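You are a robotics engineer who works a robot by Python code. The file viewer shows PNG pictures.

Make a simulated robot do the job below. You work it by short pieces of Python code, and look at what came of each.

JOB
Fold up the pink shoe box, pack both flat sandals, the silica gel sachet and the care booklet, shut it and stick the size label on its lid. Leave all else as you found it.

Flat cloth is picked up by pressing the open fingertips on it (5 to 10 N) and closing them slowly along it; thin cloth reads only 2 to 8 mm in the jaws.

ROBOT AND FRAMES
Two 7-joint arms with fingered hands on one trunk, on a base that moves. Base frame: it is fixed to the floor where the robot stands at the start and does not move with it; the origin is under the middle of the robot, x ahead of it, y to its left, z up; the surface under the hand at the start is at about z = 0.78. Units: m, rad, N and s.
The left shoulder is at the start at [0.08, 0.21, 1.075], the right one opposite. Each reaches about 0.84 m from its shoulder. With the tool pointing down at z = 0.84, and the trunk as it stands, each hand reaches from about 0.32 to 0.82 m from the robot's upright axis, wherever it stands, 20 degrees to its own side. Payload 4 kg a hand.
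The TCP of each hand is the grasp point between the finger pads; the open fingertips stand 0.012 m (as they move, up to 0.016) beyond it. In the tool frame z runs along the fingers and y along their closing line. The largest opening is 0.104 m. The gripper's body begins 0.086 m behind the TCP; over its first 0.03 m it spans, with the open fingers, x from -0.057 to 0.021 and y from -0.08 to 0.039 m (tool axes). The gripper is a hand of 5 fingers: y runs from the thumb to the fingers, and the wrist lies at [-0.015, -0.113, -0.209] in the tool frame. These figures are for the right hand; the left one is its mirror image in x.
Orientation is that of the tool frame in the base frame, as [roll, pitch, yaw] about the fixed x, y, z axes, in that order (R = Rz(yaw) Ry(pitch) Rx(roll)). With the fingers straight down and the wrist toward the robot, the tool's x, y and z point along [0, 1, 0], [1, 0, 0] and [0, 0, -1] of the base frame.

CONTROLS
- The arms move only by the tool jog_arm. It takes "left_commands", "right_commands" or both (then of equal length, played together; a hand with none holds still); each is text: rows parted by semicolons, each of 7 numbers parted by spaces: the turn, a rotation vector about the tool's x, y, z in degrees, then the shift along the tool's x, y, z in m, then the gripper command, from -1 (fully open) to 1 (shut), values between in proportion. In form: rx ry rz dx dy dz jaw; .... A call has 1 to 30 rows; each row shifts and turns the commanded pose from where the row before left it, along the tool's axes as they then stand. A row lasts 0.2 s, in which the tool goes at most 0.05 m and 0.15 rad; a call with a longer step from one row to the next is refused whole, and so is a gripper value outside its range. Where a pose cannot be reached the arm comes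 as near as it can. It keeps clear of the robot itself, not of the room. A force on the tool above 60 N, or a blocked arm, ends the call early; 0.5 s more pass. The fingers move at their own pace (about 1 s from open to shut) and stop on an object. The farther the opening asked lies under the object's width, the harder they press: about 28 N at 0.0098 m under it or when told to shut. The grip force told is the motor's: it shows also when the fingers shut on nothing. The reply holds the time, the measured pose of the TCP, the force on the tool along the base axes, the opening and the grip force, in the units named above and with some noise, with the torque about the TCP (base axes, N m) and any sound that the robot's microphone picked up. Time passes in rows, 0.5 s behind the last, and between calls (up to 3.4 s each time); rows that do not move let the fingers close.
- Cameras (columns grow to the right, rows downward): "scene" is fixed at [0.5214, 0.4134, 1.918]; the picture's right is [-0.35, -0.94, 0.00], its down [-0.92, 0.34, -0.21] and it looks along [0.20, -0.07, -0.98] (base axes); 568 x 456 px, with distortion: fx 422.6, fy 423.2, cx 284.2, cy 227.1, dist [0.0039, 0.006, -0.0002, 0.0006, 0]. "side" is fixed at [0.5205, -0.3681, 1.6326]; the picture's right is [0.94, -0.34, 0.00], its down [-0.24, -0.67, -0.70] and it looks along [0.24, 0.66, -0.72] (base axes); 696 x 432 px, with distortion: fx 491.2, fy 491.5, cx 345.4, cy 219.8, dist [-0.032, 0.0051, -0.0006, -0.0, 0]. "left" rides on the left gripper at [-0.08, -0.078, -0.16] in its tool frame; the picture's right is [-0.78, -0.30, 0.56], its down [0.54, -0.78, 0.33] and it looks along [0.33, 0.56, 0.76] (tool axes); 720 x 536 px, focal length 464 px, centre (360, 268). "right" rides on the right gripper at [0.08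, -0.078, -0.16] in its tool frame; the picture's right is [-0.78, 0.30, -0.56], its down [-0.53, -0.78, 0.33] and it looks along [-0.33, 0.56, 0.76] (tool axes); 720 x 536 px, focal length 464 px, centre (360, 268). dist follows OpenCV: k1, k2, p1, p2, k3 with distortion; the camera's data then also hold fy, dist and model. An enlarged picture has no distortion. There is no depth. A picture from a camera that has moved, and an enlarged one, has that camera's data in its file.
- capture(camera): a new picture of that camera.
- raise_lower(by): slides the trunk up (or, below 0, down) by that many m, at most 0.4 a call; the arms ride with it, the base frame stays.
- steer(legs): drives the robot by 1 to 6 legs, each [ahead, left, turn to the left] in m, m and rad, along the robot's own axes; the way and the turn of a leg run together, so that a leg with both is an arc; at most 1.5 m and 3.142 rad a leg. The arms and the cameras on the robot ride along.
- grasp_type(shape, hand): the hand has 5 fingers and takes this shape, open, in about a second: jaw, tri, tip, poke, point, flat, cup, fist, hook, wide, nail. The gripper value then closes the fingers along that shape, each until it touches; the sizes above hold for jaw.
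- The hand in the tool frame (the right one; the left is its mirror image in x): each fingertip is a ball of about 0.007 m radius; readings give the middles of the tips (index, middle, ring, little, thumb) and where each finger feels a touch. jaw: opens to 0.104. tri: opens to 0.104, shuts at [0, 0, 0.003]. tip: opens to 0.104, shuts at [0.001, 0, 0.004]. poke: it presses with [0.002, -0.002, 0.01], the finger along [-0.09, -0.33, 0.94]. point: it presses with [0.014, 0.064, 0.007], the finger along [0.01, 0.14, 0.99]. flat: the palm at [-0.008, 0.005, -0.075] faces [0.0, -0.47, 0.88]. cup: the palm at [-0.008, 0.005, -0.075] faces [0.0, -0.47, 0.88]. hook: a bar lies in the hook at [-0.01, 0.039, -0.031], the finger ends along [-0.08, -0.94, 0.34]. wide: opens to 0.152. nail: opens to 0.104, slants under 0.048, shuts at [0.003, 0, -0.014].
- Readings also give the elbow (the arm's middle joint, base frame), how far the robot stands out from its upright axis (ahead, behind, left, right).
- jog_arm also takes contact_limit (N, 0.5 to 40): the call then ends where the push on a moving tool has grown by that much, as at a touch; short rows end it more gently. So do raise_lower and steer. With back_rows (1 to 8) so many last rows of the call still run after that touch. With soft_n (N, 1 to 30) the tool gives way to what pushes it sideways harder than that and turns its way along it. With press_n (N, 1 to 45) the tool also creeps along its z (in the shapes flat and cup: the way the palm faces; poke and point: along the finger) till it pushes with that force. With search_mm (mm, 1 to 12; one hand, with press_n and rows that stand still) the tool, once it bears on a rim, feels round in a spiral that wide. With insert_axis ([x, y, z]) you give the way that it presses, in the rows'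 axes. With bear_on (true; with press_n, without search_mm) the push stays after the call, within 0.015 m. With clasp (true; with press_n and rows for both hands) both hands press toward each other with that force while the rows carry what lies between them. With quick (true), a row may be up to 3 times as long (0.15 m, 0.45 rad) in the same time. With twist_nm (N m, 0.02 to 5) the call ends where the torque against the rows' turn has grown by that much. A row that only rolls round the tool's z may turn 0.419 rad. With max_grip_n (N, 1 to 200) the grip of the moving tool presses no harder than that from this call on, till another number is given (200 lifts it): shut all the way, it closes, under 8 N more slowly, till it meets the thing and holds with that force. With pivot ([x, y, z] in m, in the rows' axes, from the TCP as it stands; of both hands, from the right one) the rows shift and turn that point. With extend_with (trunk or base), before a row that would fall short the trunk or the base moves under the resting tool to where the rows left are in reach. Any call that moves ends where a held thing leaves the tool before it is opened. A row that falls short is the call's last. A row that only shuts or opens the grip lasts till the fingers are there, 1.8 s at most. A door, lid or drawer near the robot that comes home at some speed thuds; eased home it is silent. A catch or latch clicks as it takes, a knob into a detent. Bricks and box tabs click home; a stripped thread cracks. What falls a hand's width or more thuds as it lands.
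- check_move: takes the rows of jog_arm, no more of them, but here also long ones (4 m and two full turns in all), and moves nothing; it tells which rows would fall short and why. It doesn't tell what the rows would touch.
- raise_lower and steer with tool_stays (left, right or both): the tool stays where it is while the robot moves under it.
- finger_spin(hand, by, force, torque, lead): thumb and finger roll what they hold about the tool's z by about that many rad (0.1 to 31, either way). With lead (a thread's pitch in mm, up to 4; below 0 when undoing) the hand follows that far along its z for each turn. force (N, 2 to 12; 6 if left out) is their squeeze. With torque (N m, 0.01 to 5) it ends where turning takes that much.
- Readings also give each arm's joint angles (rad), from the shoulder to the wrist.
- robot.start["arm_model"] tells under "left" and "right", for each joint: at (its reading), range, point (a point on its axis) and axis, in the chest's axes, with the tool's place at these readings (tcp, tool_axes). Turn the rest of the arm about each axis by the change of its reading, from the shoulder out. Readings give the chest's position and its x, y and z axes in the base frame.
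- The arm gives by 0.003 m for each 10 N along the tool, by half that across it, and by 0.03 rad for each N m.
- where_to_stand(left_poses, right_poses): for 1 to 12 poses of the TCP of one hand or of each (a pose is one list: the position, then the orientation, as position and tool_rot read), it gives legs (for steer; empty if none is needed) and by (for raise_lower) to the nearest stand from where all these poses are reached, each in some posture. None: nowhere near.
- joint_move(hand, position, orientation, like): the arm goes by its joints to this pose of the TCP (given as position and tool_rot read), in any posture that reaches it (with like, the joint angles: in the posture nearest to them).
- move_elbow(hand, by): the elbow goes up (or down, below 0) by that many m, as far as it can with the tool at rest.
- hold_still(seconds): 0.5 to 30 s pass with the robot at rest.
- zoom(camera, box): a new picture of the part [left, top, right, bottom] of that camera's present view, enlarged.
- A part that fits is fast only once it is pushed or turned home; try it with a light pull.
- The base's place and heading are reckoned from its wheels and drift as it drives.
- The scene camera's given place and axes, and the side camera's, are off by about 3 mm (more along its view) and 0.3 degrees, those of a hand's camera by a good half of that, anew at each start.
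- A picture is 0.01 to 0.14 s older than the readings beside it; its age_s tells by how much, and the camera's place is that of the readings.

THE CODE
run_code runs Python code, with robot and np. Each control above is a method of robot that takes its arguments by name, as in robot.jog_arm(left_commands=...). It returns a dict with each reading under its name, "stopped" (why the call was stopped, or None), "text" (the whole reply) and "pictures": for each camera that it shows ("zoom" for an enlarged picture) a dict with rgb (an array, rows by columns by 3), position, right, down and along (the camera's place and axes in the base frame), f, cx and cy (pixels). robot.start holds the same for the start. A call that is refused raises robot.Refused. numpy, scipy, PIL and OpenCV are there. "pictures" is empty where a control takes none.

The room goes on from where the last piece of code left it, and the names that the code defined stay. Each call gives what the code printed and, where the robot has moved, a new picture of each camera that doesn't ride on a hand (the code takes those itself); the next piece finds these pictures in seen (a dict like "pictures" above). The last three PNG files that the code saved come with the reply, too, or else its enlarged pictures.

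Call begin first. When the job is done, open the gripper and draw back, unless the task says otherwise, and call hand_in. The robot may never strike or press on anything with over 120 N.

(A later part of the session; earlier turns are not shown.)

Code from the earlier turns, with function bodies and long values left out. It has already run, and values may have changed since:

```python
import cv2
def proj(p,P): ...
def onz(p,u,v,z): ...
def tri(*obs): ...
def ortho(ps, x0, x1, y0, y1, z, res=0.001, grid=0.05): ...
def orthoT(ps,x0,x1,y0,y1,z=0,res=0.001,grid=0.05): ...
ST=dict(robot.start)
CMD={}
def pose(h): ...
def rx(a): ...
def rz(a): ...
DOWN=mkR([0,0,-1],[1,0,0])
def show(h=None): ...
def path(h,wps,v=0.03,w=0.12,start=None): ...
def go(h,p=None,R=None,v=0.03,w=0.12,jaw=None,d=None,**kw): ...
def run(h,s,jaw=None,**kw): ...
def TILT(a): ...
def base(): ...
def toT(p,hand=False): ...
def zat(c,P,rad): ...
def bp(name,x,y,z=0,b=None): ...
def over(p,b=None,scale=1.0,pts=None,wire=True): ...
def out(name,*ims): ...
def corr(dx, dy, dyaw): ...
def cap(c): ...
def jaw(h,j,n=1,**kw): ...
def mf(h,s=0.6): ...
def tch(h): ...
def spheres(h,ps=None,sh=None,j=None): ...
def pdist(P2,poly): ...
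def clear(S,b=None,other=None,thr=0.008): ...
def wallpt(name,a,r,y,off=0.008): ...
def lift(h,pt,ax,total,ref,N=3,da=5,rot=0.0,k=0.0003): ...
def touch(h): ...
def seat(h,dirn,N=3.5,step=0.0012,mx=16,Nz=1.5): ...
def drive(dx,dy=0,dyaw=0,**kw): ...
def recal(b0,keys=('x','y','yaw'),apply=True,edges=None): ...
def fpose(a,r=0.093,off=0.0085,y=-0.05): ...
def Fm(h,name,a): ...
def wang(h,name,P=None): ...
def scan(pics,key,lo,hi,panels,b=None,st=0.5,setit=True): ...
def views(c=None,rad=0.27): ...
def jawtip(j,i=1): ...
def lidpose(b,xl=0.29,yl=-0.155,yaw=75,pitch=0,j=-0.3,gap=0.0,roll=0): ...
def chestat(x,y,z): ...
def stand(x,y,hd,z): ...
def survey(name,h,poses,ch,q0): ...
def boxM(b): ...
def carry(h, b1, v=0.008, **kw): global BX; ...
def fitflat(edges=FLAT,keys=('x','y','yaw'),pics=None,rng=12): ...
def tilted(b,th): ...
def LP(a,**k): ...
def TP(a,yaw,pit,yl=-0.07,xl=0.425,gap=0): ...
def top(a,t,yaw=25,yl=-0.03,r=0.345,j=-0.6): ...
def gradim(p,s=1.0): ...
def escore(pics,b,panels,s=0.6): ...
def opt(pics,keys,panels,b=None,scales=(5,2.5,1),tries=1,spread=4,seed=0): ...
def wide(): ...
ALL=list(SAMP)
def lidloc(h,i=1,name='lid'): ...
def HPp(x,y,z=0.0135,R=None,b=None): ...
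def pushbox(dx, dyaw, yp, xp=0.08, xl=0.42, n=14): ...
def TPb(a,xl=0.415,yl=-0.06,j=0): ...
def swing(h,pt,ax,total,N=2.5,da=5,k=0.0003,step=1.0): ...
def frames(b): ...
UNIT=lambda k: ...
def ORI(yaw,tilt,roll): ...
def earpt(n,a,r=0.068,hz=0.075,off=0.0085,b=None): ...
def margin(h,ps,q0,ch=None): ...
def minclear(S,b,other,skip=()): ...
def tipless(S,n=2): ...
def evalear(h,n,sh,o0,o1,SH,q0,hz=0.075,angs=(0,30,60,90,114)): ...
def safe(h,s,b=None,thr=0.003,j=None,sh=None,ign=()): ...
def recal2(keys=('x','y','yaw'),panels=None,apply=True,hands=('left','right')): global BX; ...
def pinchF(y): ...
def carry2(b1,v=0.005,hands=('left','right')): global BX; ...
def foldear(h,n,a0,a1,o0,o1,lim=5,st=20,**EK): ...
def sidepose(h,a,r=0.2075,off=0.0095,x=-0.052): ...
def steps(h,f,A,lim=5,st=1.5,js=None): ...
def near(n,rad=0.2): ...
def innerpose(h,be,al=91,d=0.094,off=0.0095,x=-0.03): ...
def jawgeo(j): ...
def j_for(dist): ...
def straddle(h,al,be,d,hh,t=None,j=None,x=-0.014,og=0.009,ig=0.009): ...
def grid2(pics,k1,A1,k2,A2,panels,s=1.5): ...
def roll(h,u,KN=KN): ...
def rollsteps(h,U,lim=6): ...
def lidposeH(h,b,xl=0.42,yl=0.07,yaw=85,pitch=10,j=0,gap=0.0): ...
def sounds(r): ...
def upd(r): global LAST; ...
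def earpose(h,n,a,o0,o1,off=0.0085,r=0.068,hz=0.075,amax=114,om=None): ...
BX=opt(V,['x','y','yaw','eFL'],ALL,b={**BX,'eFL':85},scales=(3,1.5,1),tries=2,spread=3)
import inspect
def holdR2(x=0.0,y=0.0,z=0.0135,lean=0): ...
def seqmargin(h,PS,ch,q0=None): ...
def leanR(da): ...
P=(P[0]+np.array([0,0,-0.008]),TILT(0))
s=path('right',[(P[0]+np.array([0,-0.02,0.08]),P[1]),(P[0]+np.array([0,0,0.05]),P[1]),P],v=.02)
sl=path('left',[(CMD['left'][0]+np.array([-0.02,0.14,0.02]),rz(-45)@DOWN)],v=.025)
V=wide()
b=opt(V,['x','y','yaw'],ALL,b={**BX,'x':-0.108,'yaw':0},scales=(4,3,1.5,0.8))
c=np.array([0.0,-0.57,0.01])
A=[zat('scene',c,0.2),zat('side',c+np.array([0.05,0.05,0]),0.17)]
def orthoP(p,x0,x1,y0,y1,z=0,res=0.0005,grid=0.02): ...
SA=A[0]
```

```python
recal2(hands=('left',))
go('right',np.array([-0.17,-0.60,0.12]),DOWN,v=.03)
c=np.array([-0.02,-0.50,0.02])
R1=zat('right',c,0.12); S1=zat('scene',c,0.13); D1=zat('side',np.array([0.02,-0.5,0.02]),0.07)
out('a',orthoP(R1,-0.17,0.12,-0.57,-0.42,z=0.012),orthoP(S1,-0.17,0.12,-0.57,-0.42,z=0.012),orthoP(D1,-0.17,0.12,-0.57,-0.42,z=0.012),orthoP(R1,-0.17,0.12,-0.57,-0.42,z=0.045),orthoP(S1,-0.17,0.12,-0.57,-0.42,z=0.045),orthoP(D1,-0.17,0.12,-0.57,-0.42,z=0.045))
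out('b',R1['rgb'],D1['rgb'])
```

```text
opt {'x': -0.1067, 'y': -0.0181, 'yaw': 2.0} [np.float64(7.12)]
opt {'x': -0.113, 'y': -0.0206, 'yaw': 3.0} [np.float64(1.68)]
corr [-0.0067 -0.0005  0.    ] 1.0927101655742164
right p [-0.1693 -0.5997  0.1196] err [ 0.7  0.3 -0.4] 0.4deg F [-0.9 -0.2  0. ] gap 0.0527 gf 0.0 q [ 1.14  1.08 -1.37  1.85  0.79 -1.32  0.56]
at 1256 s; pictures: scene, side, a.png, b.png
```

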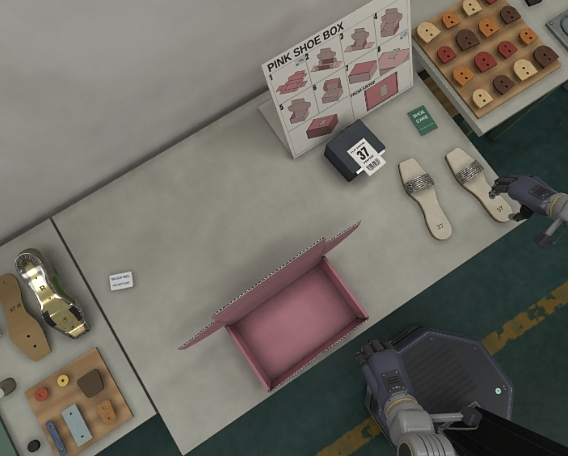

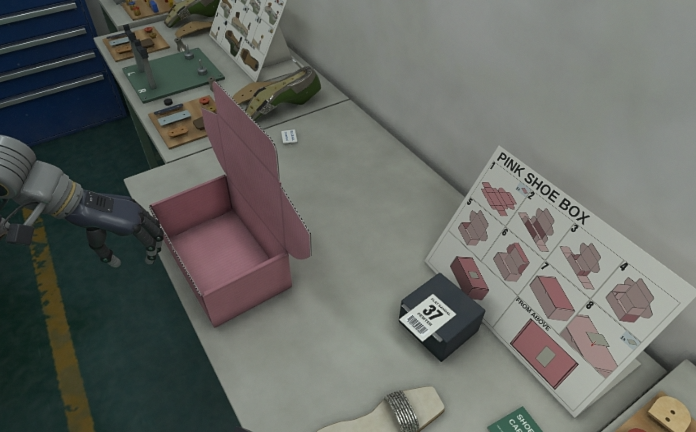

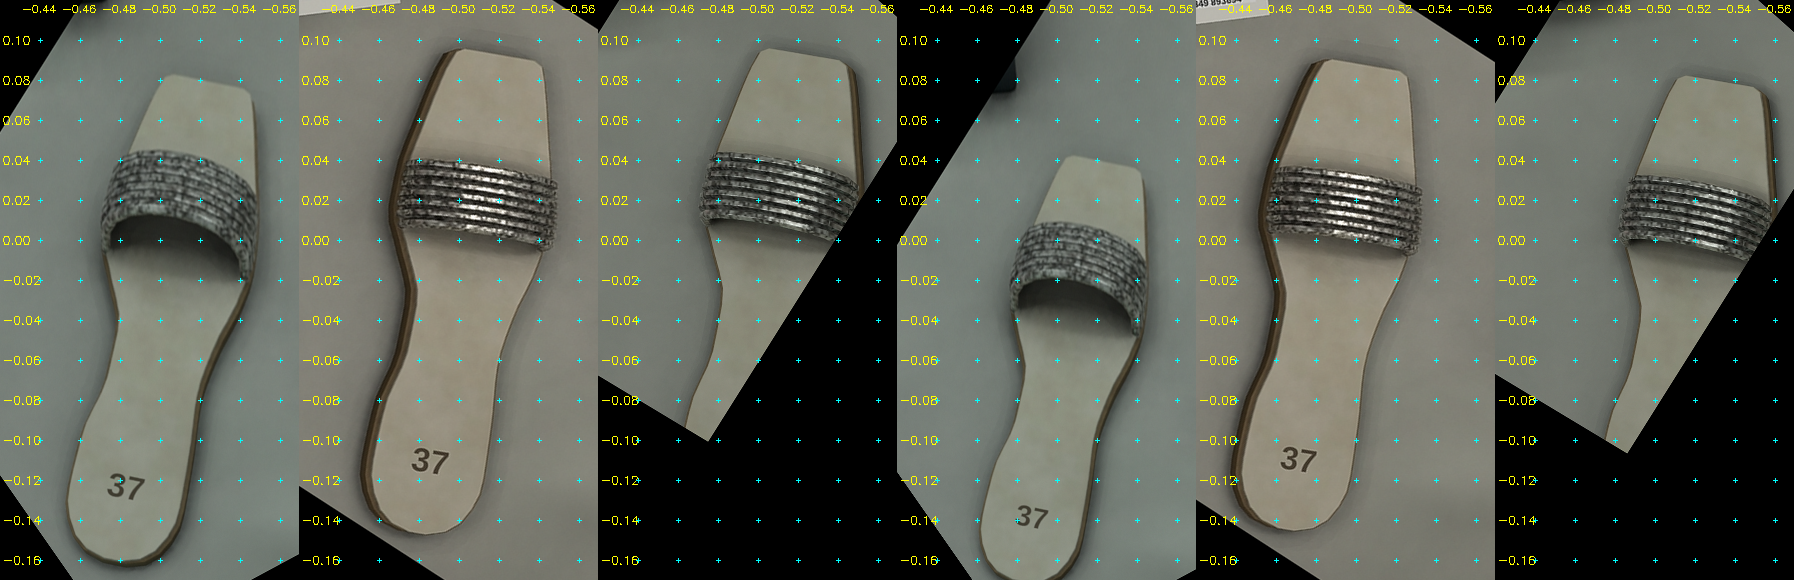

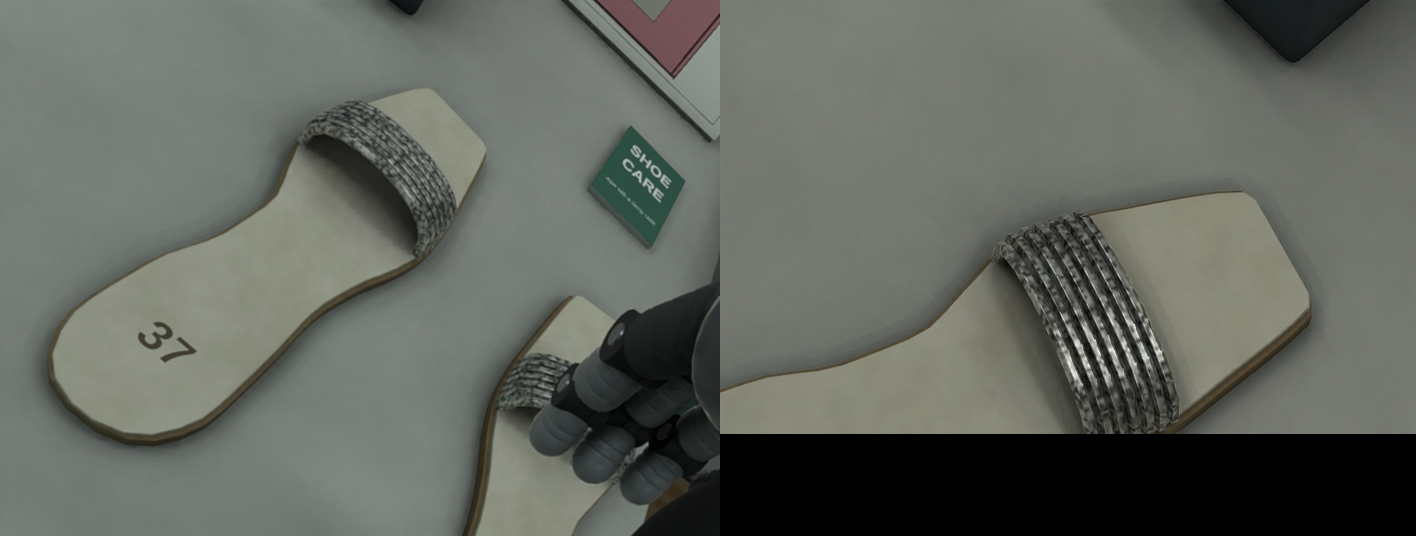

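```python
def sandR(yaw,lean): return rz(yaw)@rx(-lean)@DOWN     # lean>0: top of hand leans to index side (+y at yaw 0)
def graspS(c,yaw,lean,z=0.03):
    R=sandR(yaw,lean); return (np.array([c[0],c[1],z])-R@np.array([-0.003,0,0]),R)
def placeS(xb,lean,z=0.033,yb=0.048): 
    return graspS(bp('floor',xb,yb,0),BX['yaw']+90,lean,z)
print(sandR(0,15)@np.array([0,0,-0.2]), sandR(90,15)@np.array([0,0,-0.2]))
for lean in (10,15,20): print(lean,clear(spheres('right',placeS(0.04,lean),'jaw',-0.2),BX,thr=0.02))
print(clear(spheres('right',placeS(-0.04,0),'jaw',-0.2),BX,thr=0.02))
PS=[graspS((0.015,-0.507),-9,15,0.1),graspS((0.015,-0.507),-9,15),graspS((0.015,-0.507),-9,15,0.16),graspS((-0.1,-0.25),45,15,0.18),placeS(0.04,15,0.16),placeS(0.04,15),placeS(-0.04,0,0.16),placeS(-0.04,0),graspS((-0.1,-0.25),45,0,0.18),graspS((-0.035,-0.648),1,0,0.16),graspS((-0.035,-0.648),1,0)]
for bx in (-0.64,-0.58):
  for by in (-0.2,-0.13,-0.06):
    for hd in (0,0.2):
      for z in (0.38,):
        print(bx,by,hd,z,seqmargin('right',PS,stand(bx,by,hd,z)))
print(ST['stands out'])
```

```text
[0.     0.0518 0.1932] [-0.0518  0.      0.1932]
10 {'palm/B': 14, 'palm/lid': 12, 'index/floor': 19, 'ring/B': 18, 'little/B': 5, 'little/lid': 9}
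15 {'palm/lid': 20, 'index/floor': 19, 'ring/B': 18, 'little/B': 7, 'little/lid': 15}
20 {'index/floor': 18, 'index/table': 19, 'ring/B': 19, 'little/B': 10}
{}
-0.64 -0.2 0 0.38 [0.75 0.88 0.64 0.71 0.56 0.38 0.74 0.6  0.65 0.75 0.87]
-0.64 -0.2 0.2 0.38 [0.75 0.88 0.63 0.7  0.57 0.39 0.74 0.6  0.65 0.75 0.86]
-0.64 -0.13 0 0.38 [0.84 0.97 0.72 0.73 0.81 0.72 0.72 0.89 0.67 0.8  0.73]
-0.64 -0.13 0.2 0.38 [0.84 0.97 0.71 0.73 0.81 0.73 0.72 0.89 0.67 0.8  0.73]
-0.64 -0.06 0 0.38 [0.92 0.86 0.8  0.74 0.86 0.93 0.68 0.86 0.67 0.5  0.29]
-0.64 -0.06 0.2 0.38 [0.92 0.87 0.8  0.74 0.86 0.94 0.68 0.86 0.67 0.5  0.3 ]
-0.58 -0.2 0 0.38 [0.65 0.78 0.55 0.65 0.79 0.79 0.79 0.93 0.64 0.65 0.64]
-0.58 -0.2 0.2 0.38 [0.65 0.78 0.55 0.65 0.79 0.8  0.8  0.93 0.64 0.64 0.63]
-0.58 -0.13 0 0.38 [0.75 0.88 0.63 0.58 0.83 1.05 0.76 0.95 0.66 0.63 0.65]
-0.58 -0.13 0.2 0.38 [0.75 0.88 0.63 0.58 0.83 1.05 0.76 0.95 0.66 0.62 0.64]
-0.58 -0.06 0 0.38 [0.83 0.84 0.71 0.58 0.88 1.07 0.72 0.9  0.66 0.67 0.71]
-0.58 -0.06 0.2 0.38 [0.82 0.84 0.71 0.57 0.88 1.07 0.72 0.9  0.66 0.66 0.71]
[0.581, 0.27, 0.53, 0.534]
at 1256 s; pictures: none, as the robot has not moved
```

```python
x,y,hd=base()
go('left',np.array([x+0.30,y+0.36,0.24]),DOWN,v=.03)
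go('right',np.array([-0.22,-0.70,0.16]),DOWN,v=.03)
drive(-0.62-x,-0.13-y,0)
go('right',np.array([-0.12,-0.57,0.11]),DOWN,v=.03)
R1=cap('right'); S1=zat('scene',np.array([-0.02,-0.5,0.02]),0.13)
out('a',orthoP(R1,-0.17,0.12,-0.57,-0.42,z=0.010),orthoP(S1,-0.17,0.12,-0.57,-0.42,z=0.010),orthoP(R1,-0.17,0.12,-0.57,-0.42,z=0.035),R1['rgb'])
```

```text
left p [-0.3755  0.0408  0.2403] err [-0.2  0.7  0.3] 0.2deg F [-0.5 -0.1 -0.1] gap 0.0396 gf 0.1 q [ 1.82  1.04 -0.77  2.29  1.44 -1.86  0.19]
right p [-0.2181 -0.6993  0.16  ] err [ 1.9  0.7 -0. ] 0.5deg F [ 0.1 -0.1 -0.6] gap 0.0527 gf 0.0 q [ 1.45  1.16 -1.26  1.88  1.08 -1.34  0.26]
base [-0.6173 -0.1297 -0.032 ] None
right p [-0.1222 -0.5713  0.1112] err [-2.2 -1.3  1.2] 0.3deg F [-0.  -0.1  0.3] gap 0.0527 gf 0.0 q [ 1.39  1.1  -1.28  1.57  1.08 -1.18  0.01]
at 1263 s; pictures: scene, side, a.png
```

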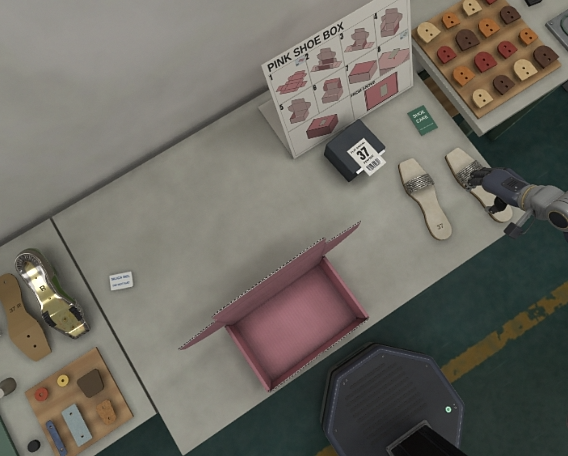

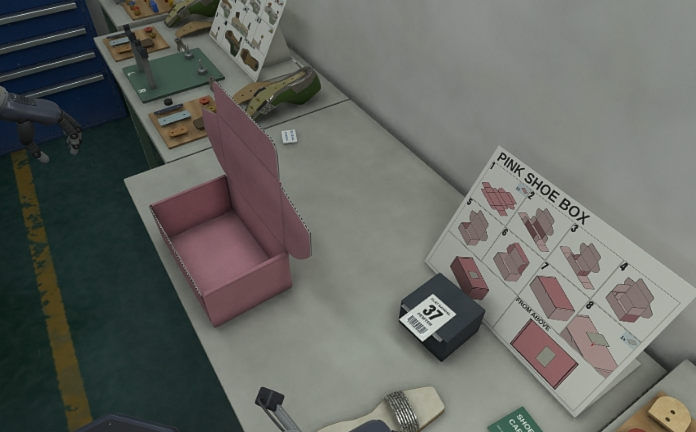

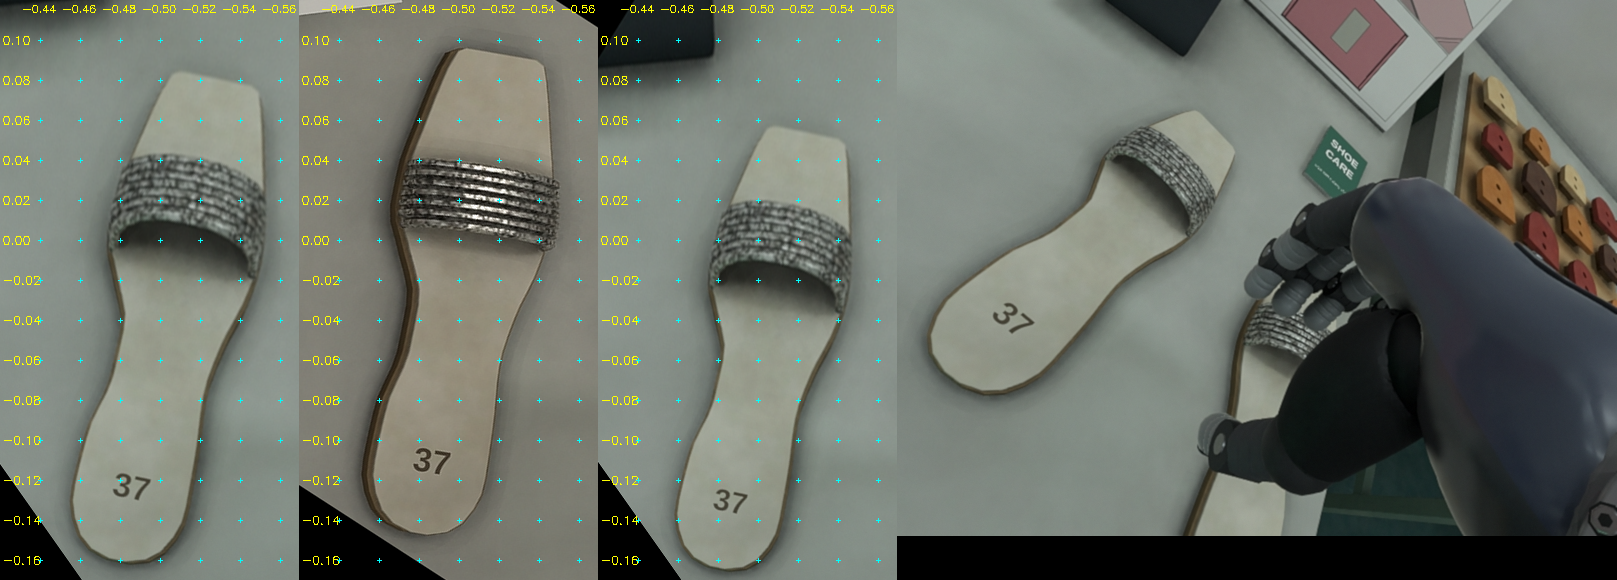

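```python
jaw('right',-0.3,1)
C1=(0.005,-0.512)
s=path('right',[graspS(C1,-9.3,15,0.09)],v=.03); run('right',s)
r=run('right',path('right',[graspS(C1,-9.3,15,0.0285)],v=.008),contact_limit=6); print(r['stopped'])
p0=cap('right')
jaw('right',1,6,max_grip_n=15); show('right'); print(mf('right'),tch('right'))
p1=cap('right'); out('a',p0['rgb'],p1['rgb'])
```

```text
right p [ 0.0051 -0.5094  0.0909] err [-0.3 -0.3  1.7] 0.2deg F [0.3 0.4 0.4] gap 0.0671 gf 0.2 q [ 0.84  1.21 -1.35  1.26  0.63 -1.2   0.49]
right p [ 0.0064 -0.5094  0.0284] err [ 0.9 -0.3  0.7] 0.3deg F [ 0.3 -0.3 -0.2] gap 0.0671 gf 0.1 q [ 0.82  1.1  -1.41  1.18  0.54 -1.07  0.52]
None
right p [ 0.0062 -0.5099  0.0282] err [ 0.7 -0.7  0.5] 0.6deg F [ 1.  -0.9  1.1] gap 0.0231 gf 12.6 q [ 0.82  1.1  -1.41  1.18  0.53 -1.06  0.53]
[ 0.57 -0.51  1.15] right_touch: [[0.0064, 0.0151, -0.0028], [-0.0113, 0.0132, 0.0013], [-0.0248, 0.0116, 0.0043], -, [-0.0002, -0.019, -0.01]]
at 1272 s; pictures: scene, side, a.png
```

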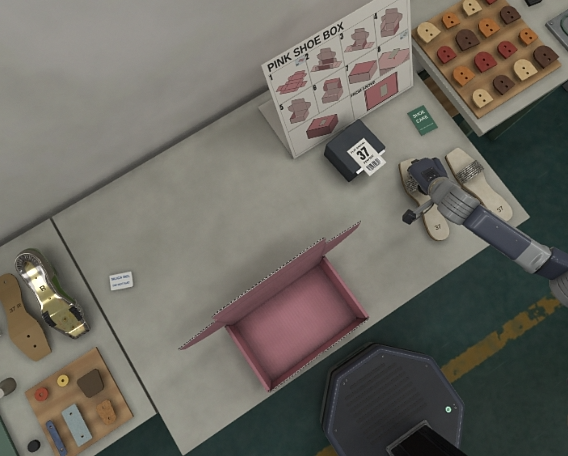

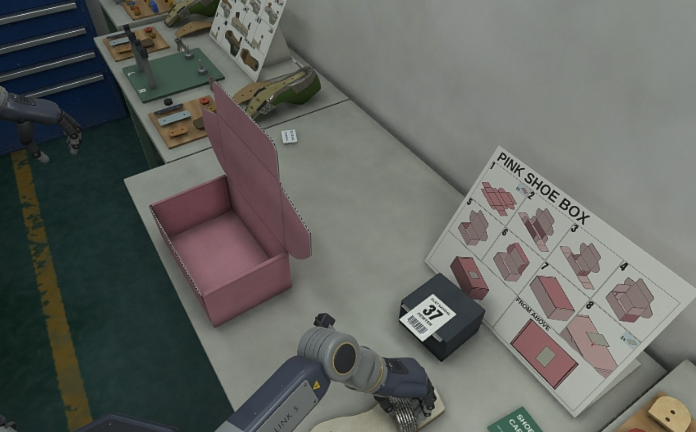

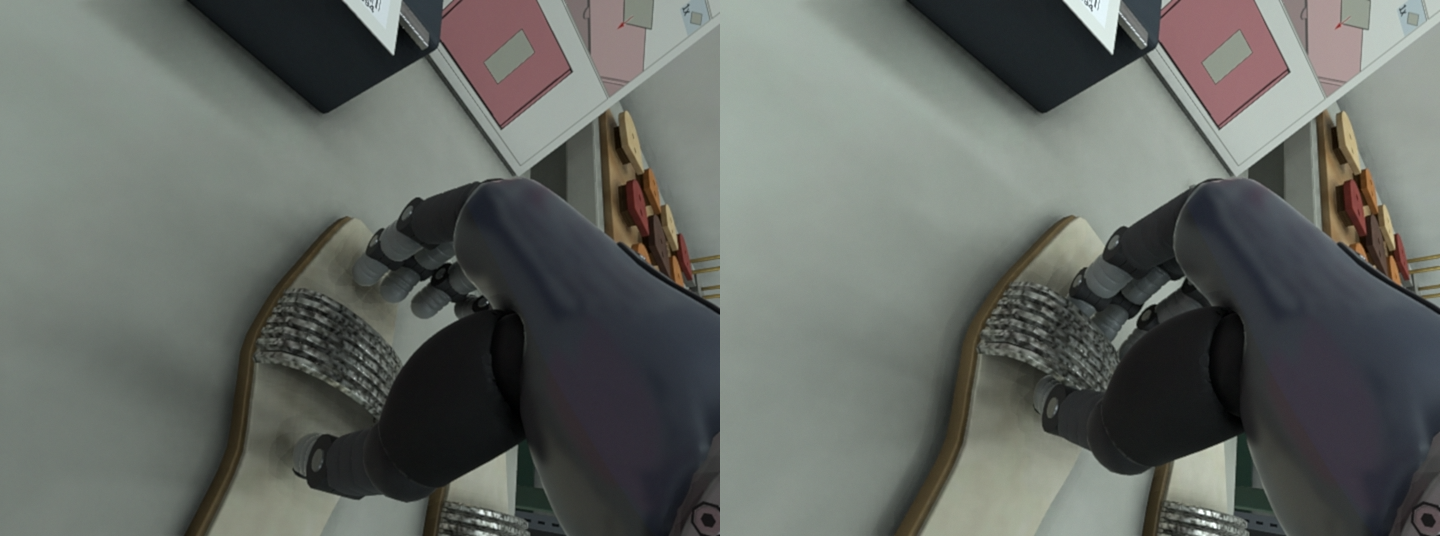

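```python
G1=(CMD['right'][0].copy(),CMD['right'][1].copy())
go('right',d=[0,0,0.03],v=.005); print(mf('right'),tch('right')); p1=cap('right')
go('right',d=[0,0,0.11],v=.015); print(mf('right'),tch('right')); p2=cap('right')
out('a',p1['rgb'],p2['rgb'])
```

```text
right p [ 0.0052 -0.5095  0.0584] err [-0.3 -0.4  0.7] 0.3deg F [-0.4 -0.6 -0.9] gap 0.0225 gf 15.0 q [ 0.83  1.16 -1.39  1.22  0.58 -1.13  0.51]
[-0.15  0.17 -1.43] right_touch: [[0.0076, 0.0143, -0.0042], [-0.0108, 0.0132, 0.0021], [-0.0257, 0.0126, 0.0076], -, [-0.0012, -0.0188, -0.0099]]
right p [ 0.0049 -0.5102  0.1694] err [-0.5 -1.   1.7] 0.3deg F [ 0.4  0.2 -1.3] gap 0.0219 gf 14.6 q [ 0.82  1.35 -1.27  1.3   0.74 -1.33  0.45]
[ 0.08 -0.62 -1.4 ] right_touch: [[0.0065, 0.0149, -0.0042], [-0.0117, 0.0131, 0.0028], [-0.0245, 0.0124, 0.0071], -, [-0.0002, -0.0189, -0.0085]]
at 1277 s; pictures: scene, side, a.png
```

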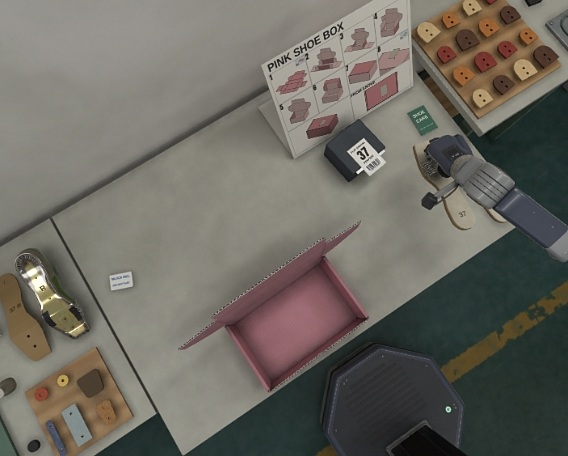

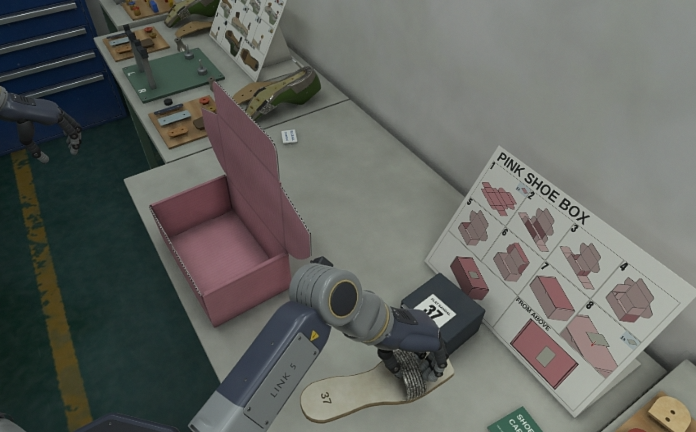

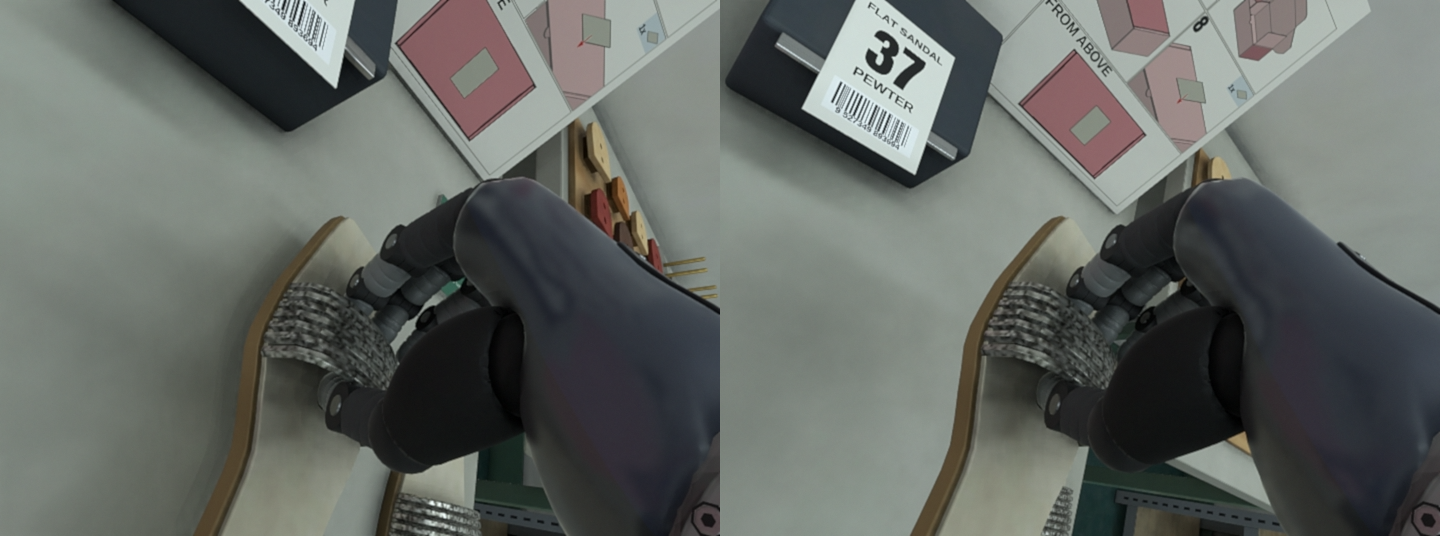

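```python
W=[graspS((-0.12,-0.45),10,15,0.17),graspS((-0.15,-0.25),80,15,0.17),graspS((-0.14,0.0),92,15,0.165),placeS(0.01,15,0.16)]
s=path('right',W,v=.025,w=.09); assert safe('right',s); run('right',s)
print(mf('right'),tch('right'))
V=wide(); bs=opt(V,['x','y','yaw'],ALL,scales=(2,1)); H=[cap('right')]; bh=opt(H,['x','y','yaw'],ALL,b=bs,scales=(8,6,3,1.5,0.8))
out('a',over(H[0],bh),over(H[0],bs)); out('b',*[over(p,bs) for p in views(rad=0.2)])
```

```text
right p [-0.1022  0.0297  0.1583] err [-1.  -0.4 -0.9] 0.3deg F [ 0.2 -0.1 -1.5] gap 0.0219 gf 15.1 q [-0.04  1.36 -1.29  1.16  1.37 -1.06 -0.59]
[-0.15  0.2  -1.47] right_touch: [[0.0067, 0.0136, -0.0044], [-0.0104, 0.012, 0.002], [-0.0248, 0.011, 0.0071], -, [0.0015, -0.0202, -0.0065]]
opt {'x': -0.1064, 'y': -0.0201, 'yaw': 2.3} [np.float64(4.94)]
opt {'x': -0.107, 'y': -0.0185, 'yaw': -0.2} [np.float64(1.05)]
at 1286 s; pictures: scene, side, a.png, b.png
```

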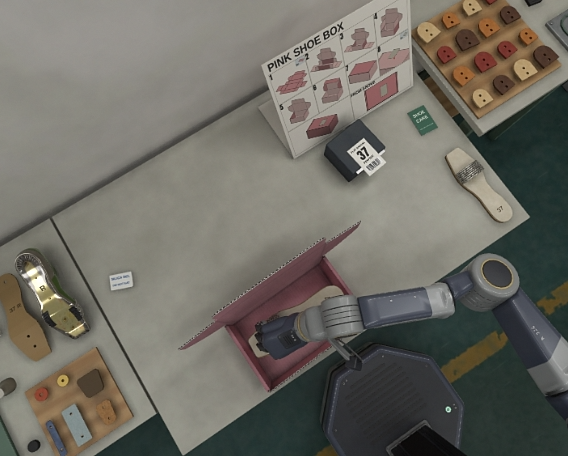

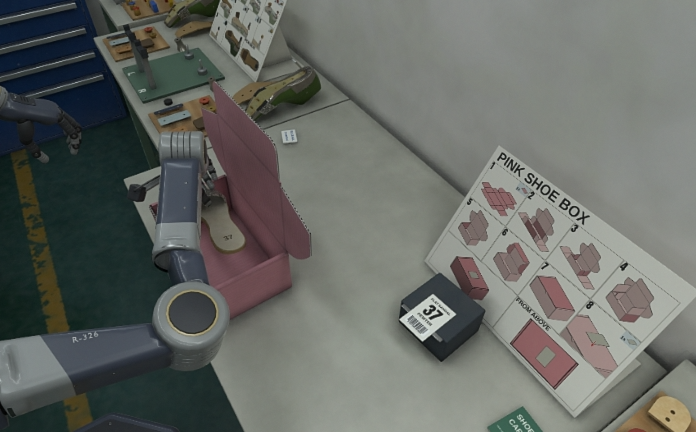

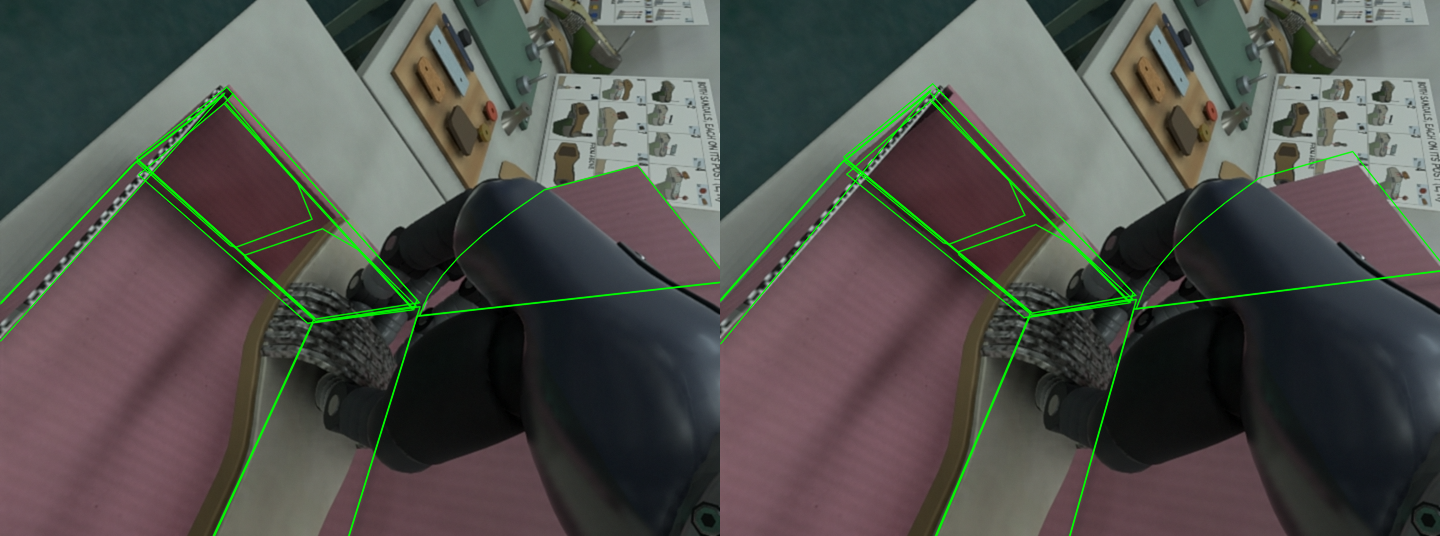

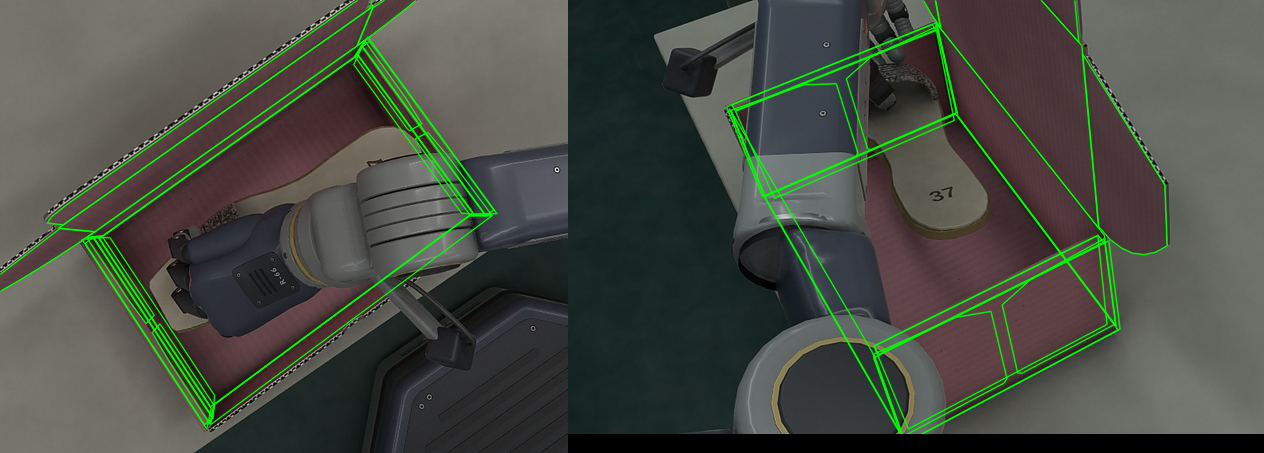

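```python
SO1=np.array([(0.095,-0.502),(0.09,-0.497),(0.04,-0.476),(0.01,-0.471),(-0.03,-0.479),(-0.06,-0.473),(-0.09,-0.461),(-0.115,-0.456),(-0.135,-0.461),(-0.146,-0.477),(-0.145,-0.493),(-0.135,-0.508),(-0.11,-0.516),(-0.06,-0.521),(-0.035,-0.53),(-0.005,-0.543),(0.03,-0.546),(0.086,-0.542)])
SO1=np.c_[SO1+[-0.012+0.002,-0.003],np.full(len(SO1),0.011)]
HELD=(SO1-G1[0])@G1[1]
corr(0.0018,-0.0033,-1.58)
s=path('right',[placeS(0.02,15,0.15)],v=.01); run('right',s)
def heldpts(): p,R=pose('right'); return p+HELD@R.T
Fi=np.linalg.inv(frames(BX)['floor']); loc=lambda P:(np.c_[np.atleast_2d(P),np.ones(len(np.atleast_2d(P)))]@Fi.T)[:,:3]
L=loc(heldpts()); print(L.min(0),L.max(0))
out('b',*[over(p,BX,pts=heldpts(),wire=False,scale=1.4) for p in views(rad=0.17)]); out('a',over(cap('right'),BX,pts=heldpts()))
```

```text
right p [-0.0909  0.0312  0.1489] err [ 0.3  0.8 -0.3] 0.4deg F [ 0.5  0.5 -1. ] gap 0.0219 gf 15.2 q [-0.06  1.35 -1.28  1.11  1.36 -1.04 -0.62]
[-0.0164 -0.1154  0.1312] [0.0571 0.1265 0.1326]
at 1286 s; pictures: scene, side, b.png, a.png
```

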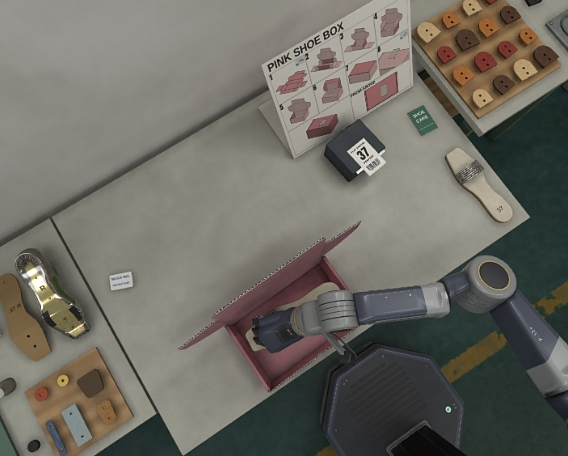

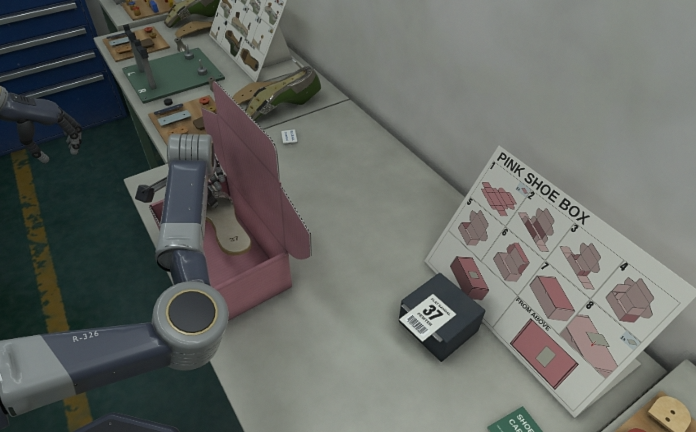

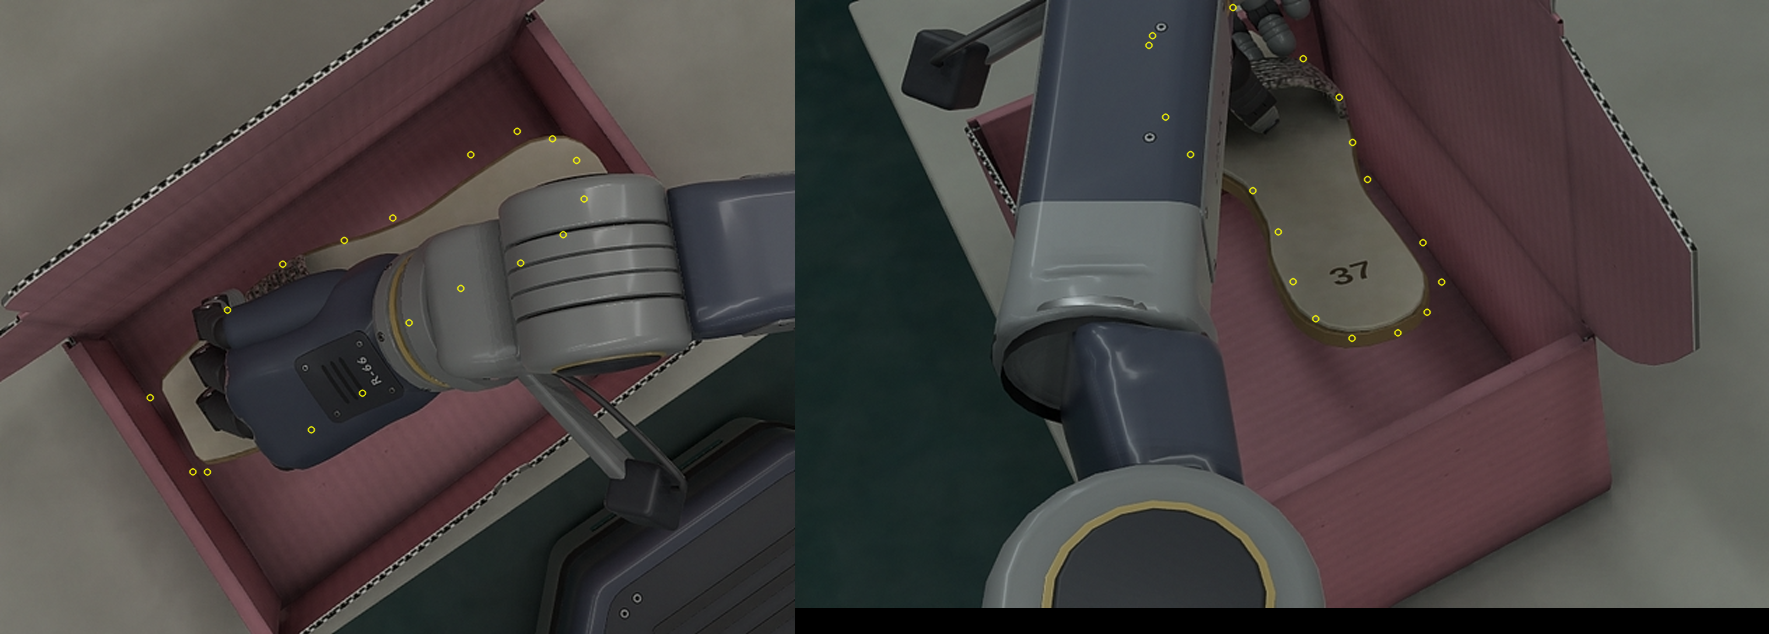

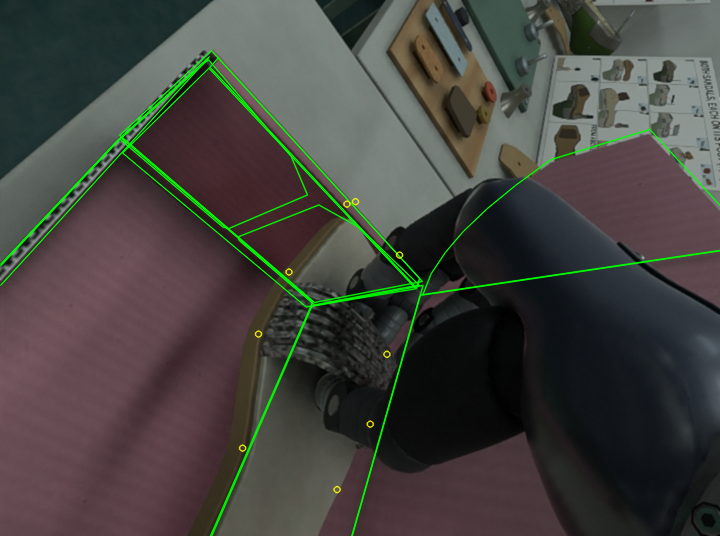

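```python
run('right',path('right',[placeS(0.036,15,0.14,0.049)],v=.01))
r=run('right',path('right',[placeS(0.040,15,0.09,0.049),placeS(0.040,15,0.04,0.049)],v=.005),contact_limit=5); print(r['stopped'],mf('right'))
for i in range(8):
    if mf('right')[2]>0.2: break
    go('right',d=[0,0,-0.0015],v=.002,quiet=True)
print(pose('right')[0],mf('right'),tch('right'))
jaw('right',-0.2,5)
r=go('right',d=[-0.004,0,0.03],v=.006,contact_limit=5)
run('right',path('right',[placeS(0.01,15,0.16),graspS((-0.16,-0.25),70,5,0.18),graspS((-0.15,-0.70),0,0,0.12)],v=.03))
out('b',*[over(p,BX,wire=False,scale=1.2) for p in views(rad=0.17)])
R1=cap('right'); S1=zat('scene',np.array([-0.07,-0.65,0.02]),0.13)
out('a',orthoP(R1,-0.21,0.08,-0.72,-0.57,z=0.010),orthoP(S1,-0.21,0.08,-0.72,-0.57,z=0.010),orthoP(R1,-0.21,0.08,-0.72,-0.57,z=0.035),R1['rgb'])
```

```text
right p [-0.0762  0.0323  0.1376] err [-0.9  0.3 -1.6] 0.3deg F [ 0.1 -0.  -1.9] gap 0.0219 gf 14.9 q [-0.08  1.35 -1.29  1.03  1.4  -1.02 -0.68]
right p [-0.0704  0.0323  0.0387] err [ 0.8  0.1 -0.5] 0.2deg F [ 0.4 -0.7 -1. ] gap 0.0221 gf 14.8 q [-0.12  1.18 -1.32  0.9   1.36 -0.86 -0.82]
None [-0.14  0.2  -1.29]
[-0.0715  0.0314  0.0384] [-0.17 -0.04 -0.32] right_touch: [[0.0064, 0.0138, -0.0025], [-0.0098, 0.0126, 0.0024], [-0.0244, 0.0108, 0.0068], -, [0.0008, -0.02, -0.0045]]
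right p [-0.0733  0.0318  0.0671] err [ 2.  -0.4 -0.6] 0.3deg F [0.1 0.2 0. ] gap 0.0608 gf 0.0 q [-0.1   1.23 -1.34  0.96  1.37 -0.9  -0.76]
right p [-0.1467 -0.6957  0.1213] err [3.3 1.3 1.3] 0.1deg F [1.1 0.4 0.4] gap 0.0607 gf 0.1 q [ 1.52  1.17 -1.19  1.31  1.3  -1.19 -0.37]
at 1306 s; pictures: scene, side, b.png, a.png
```

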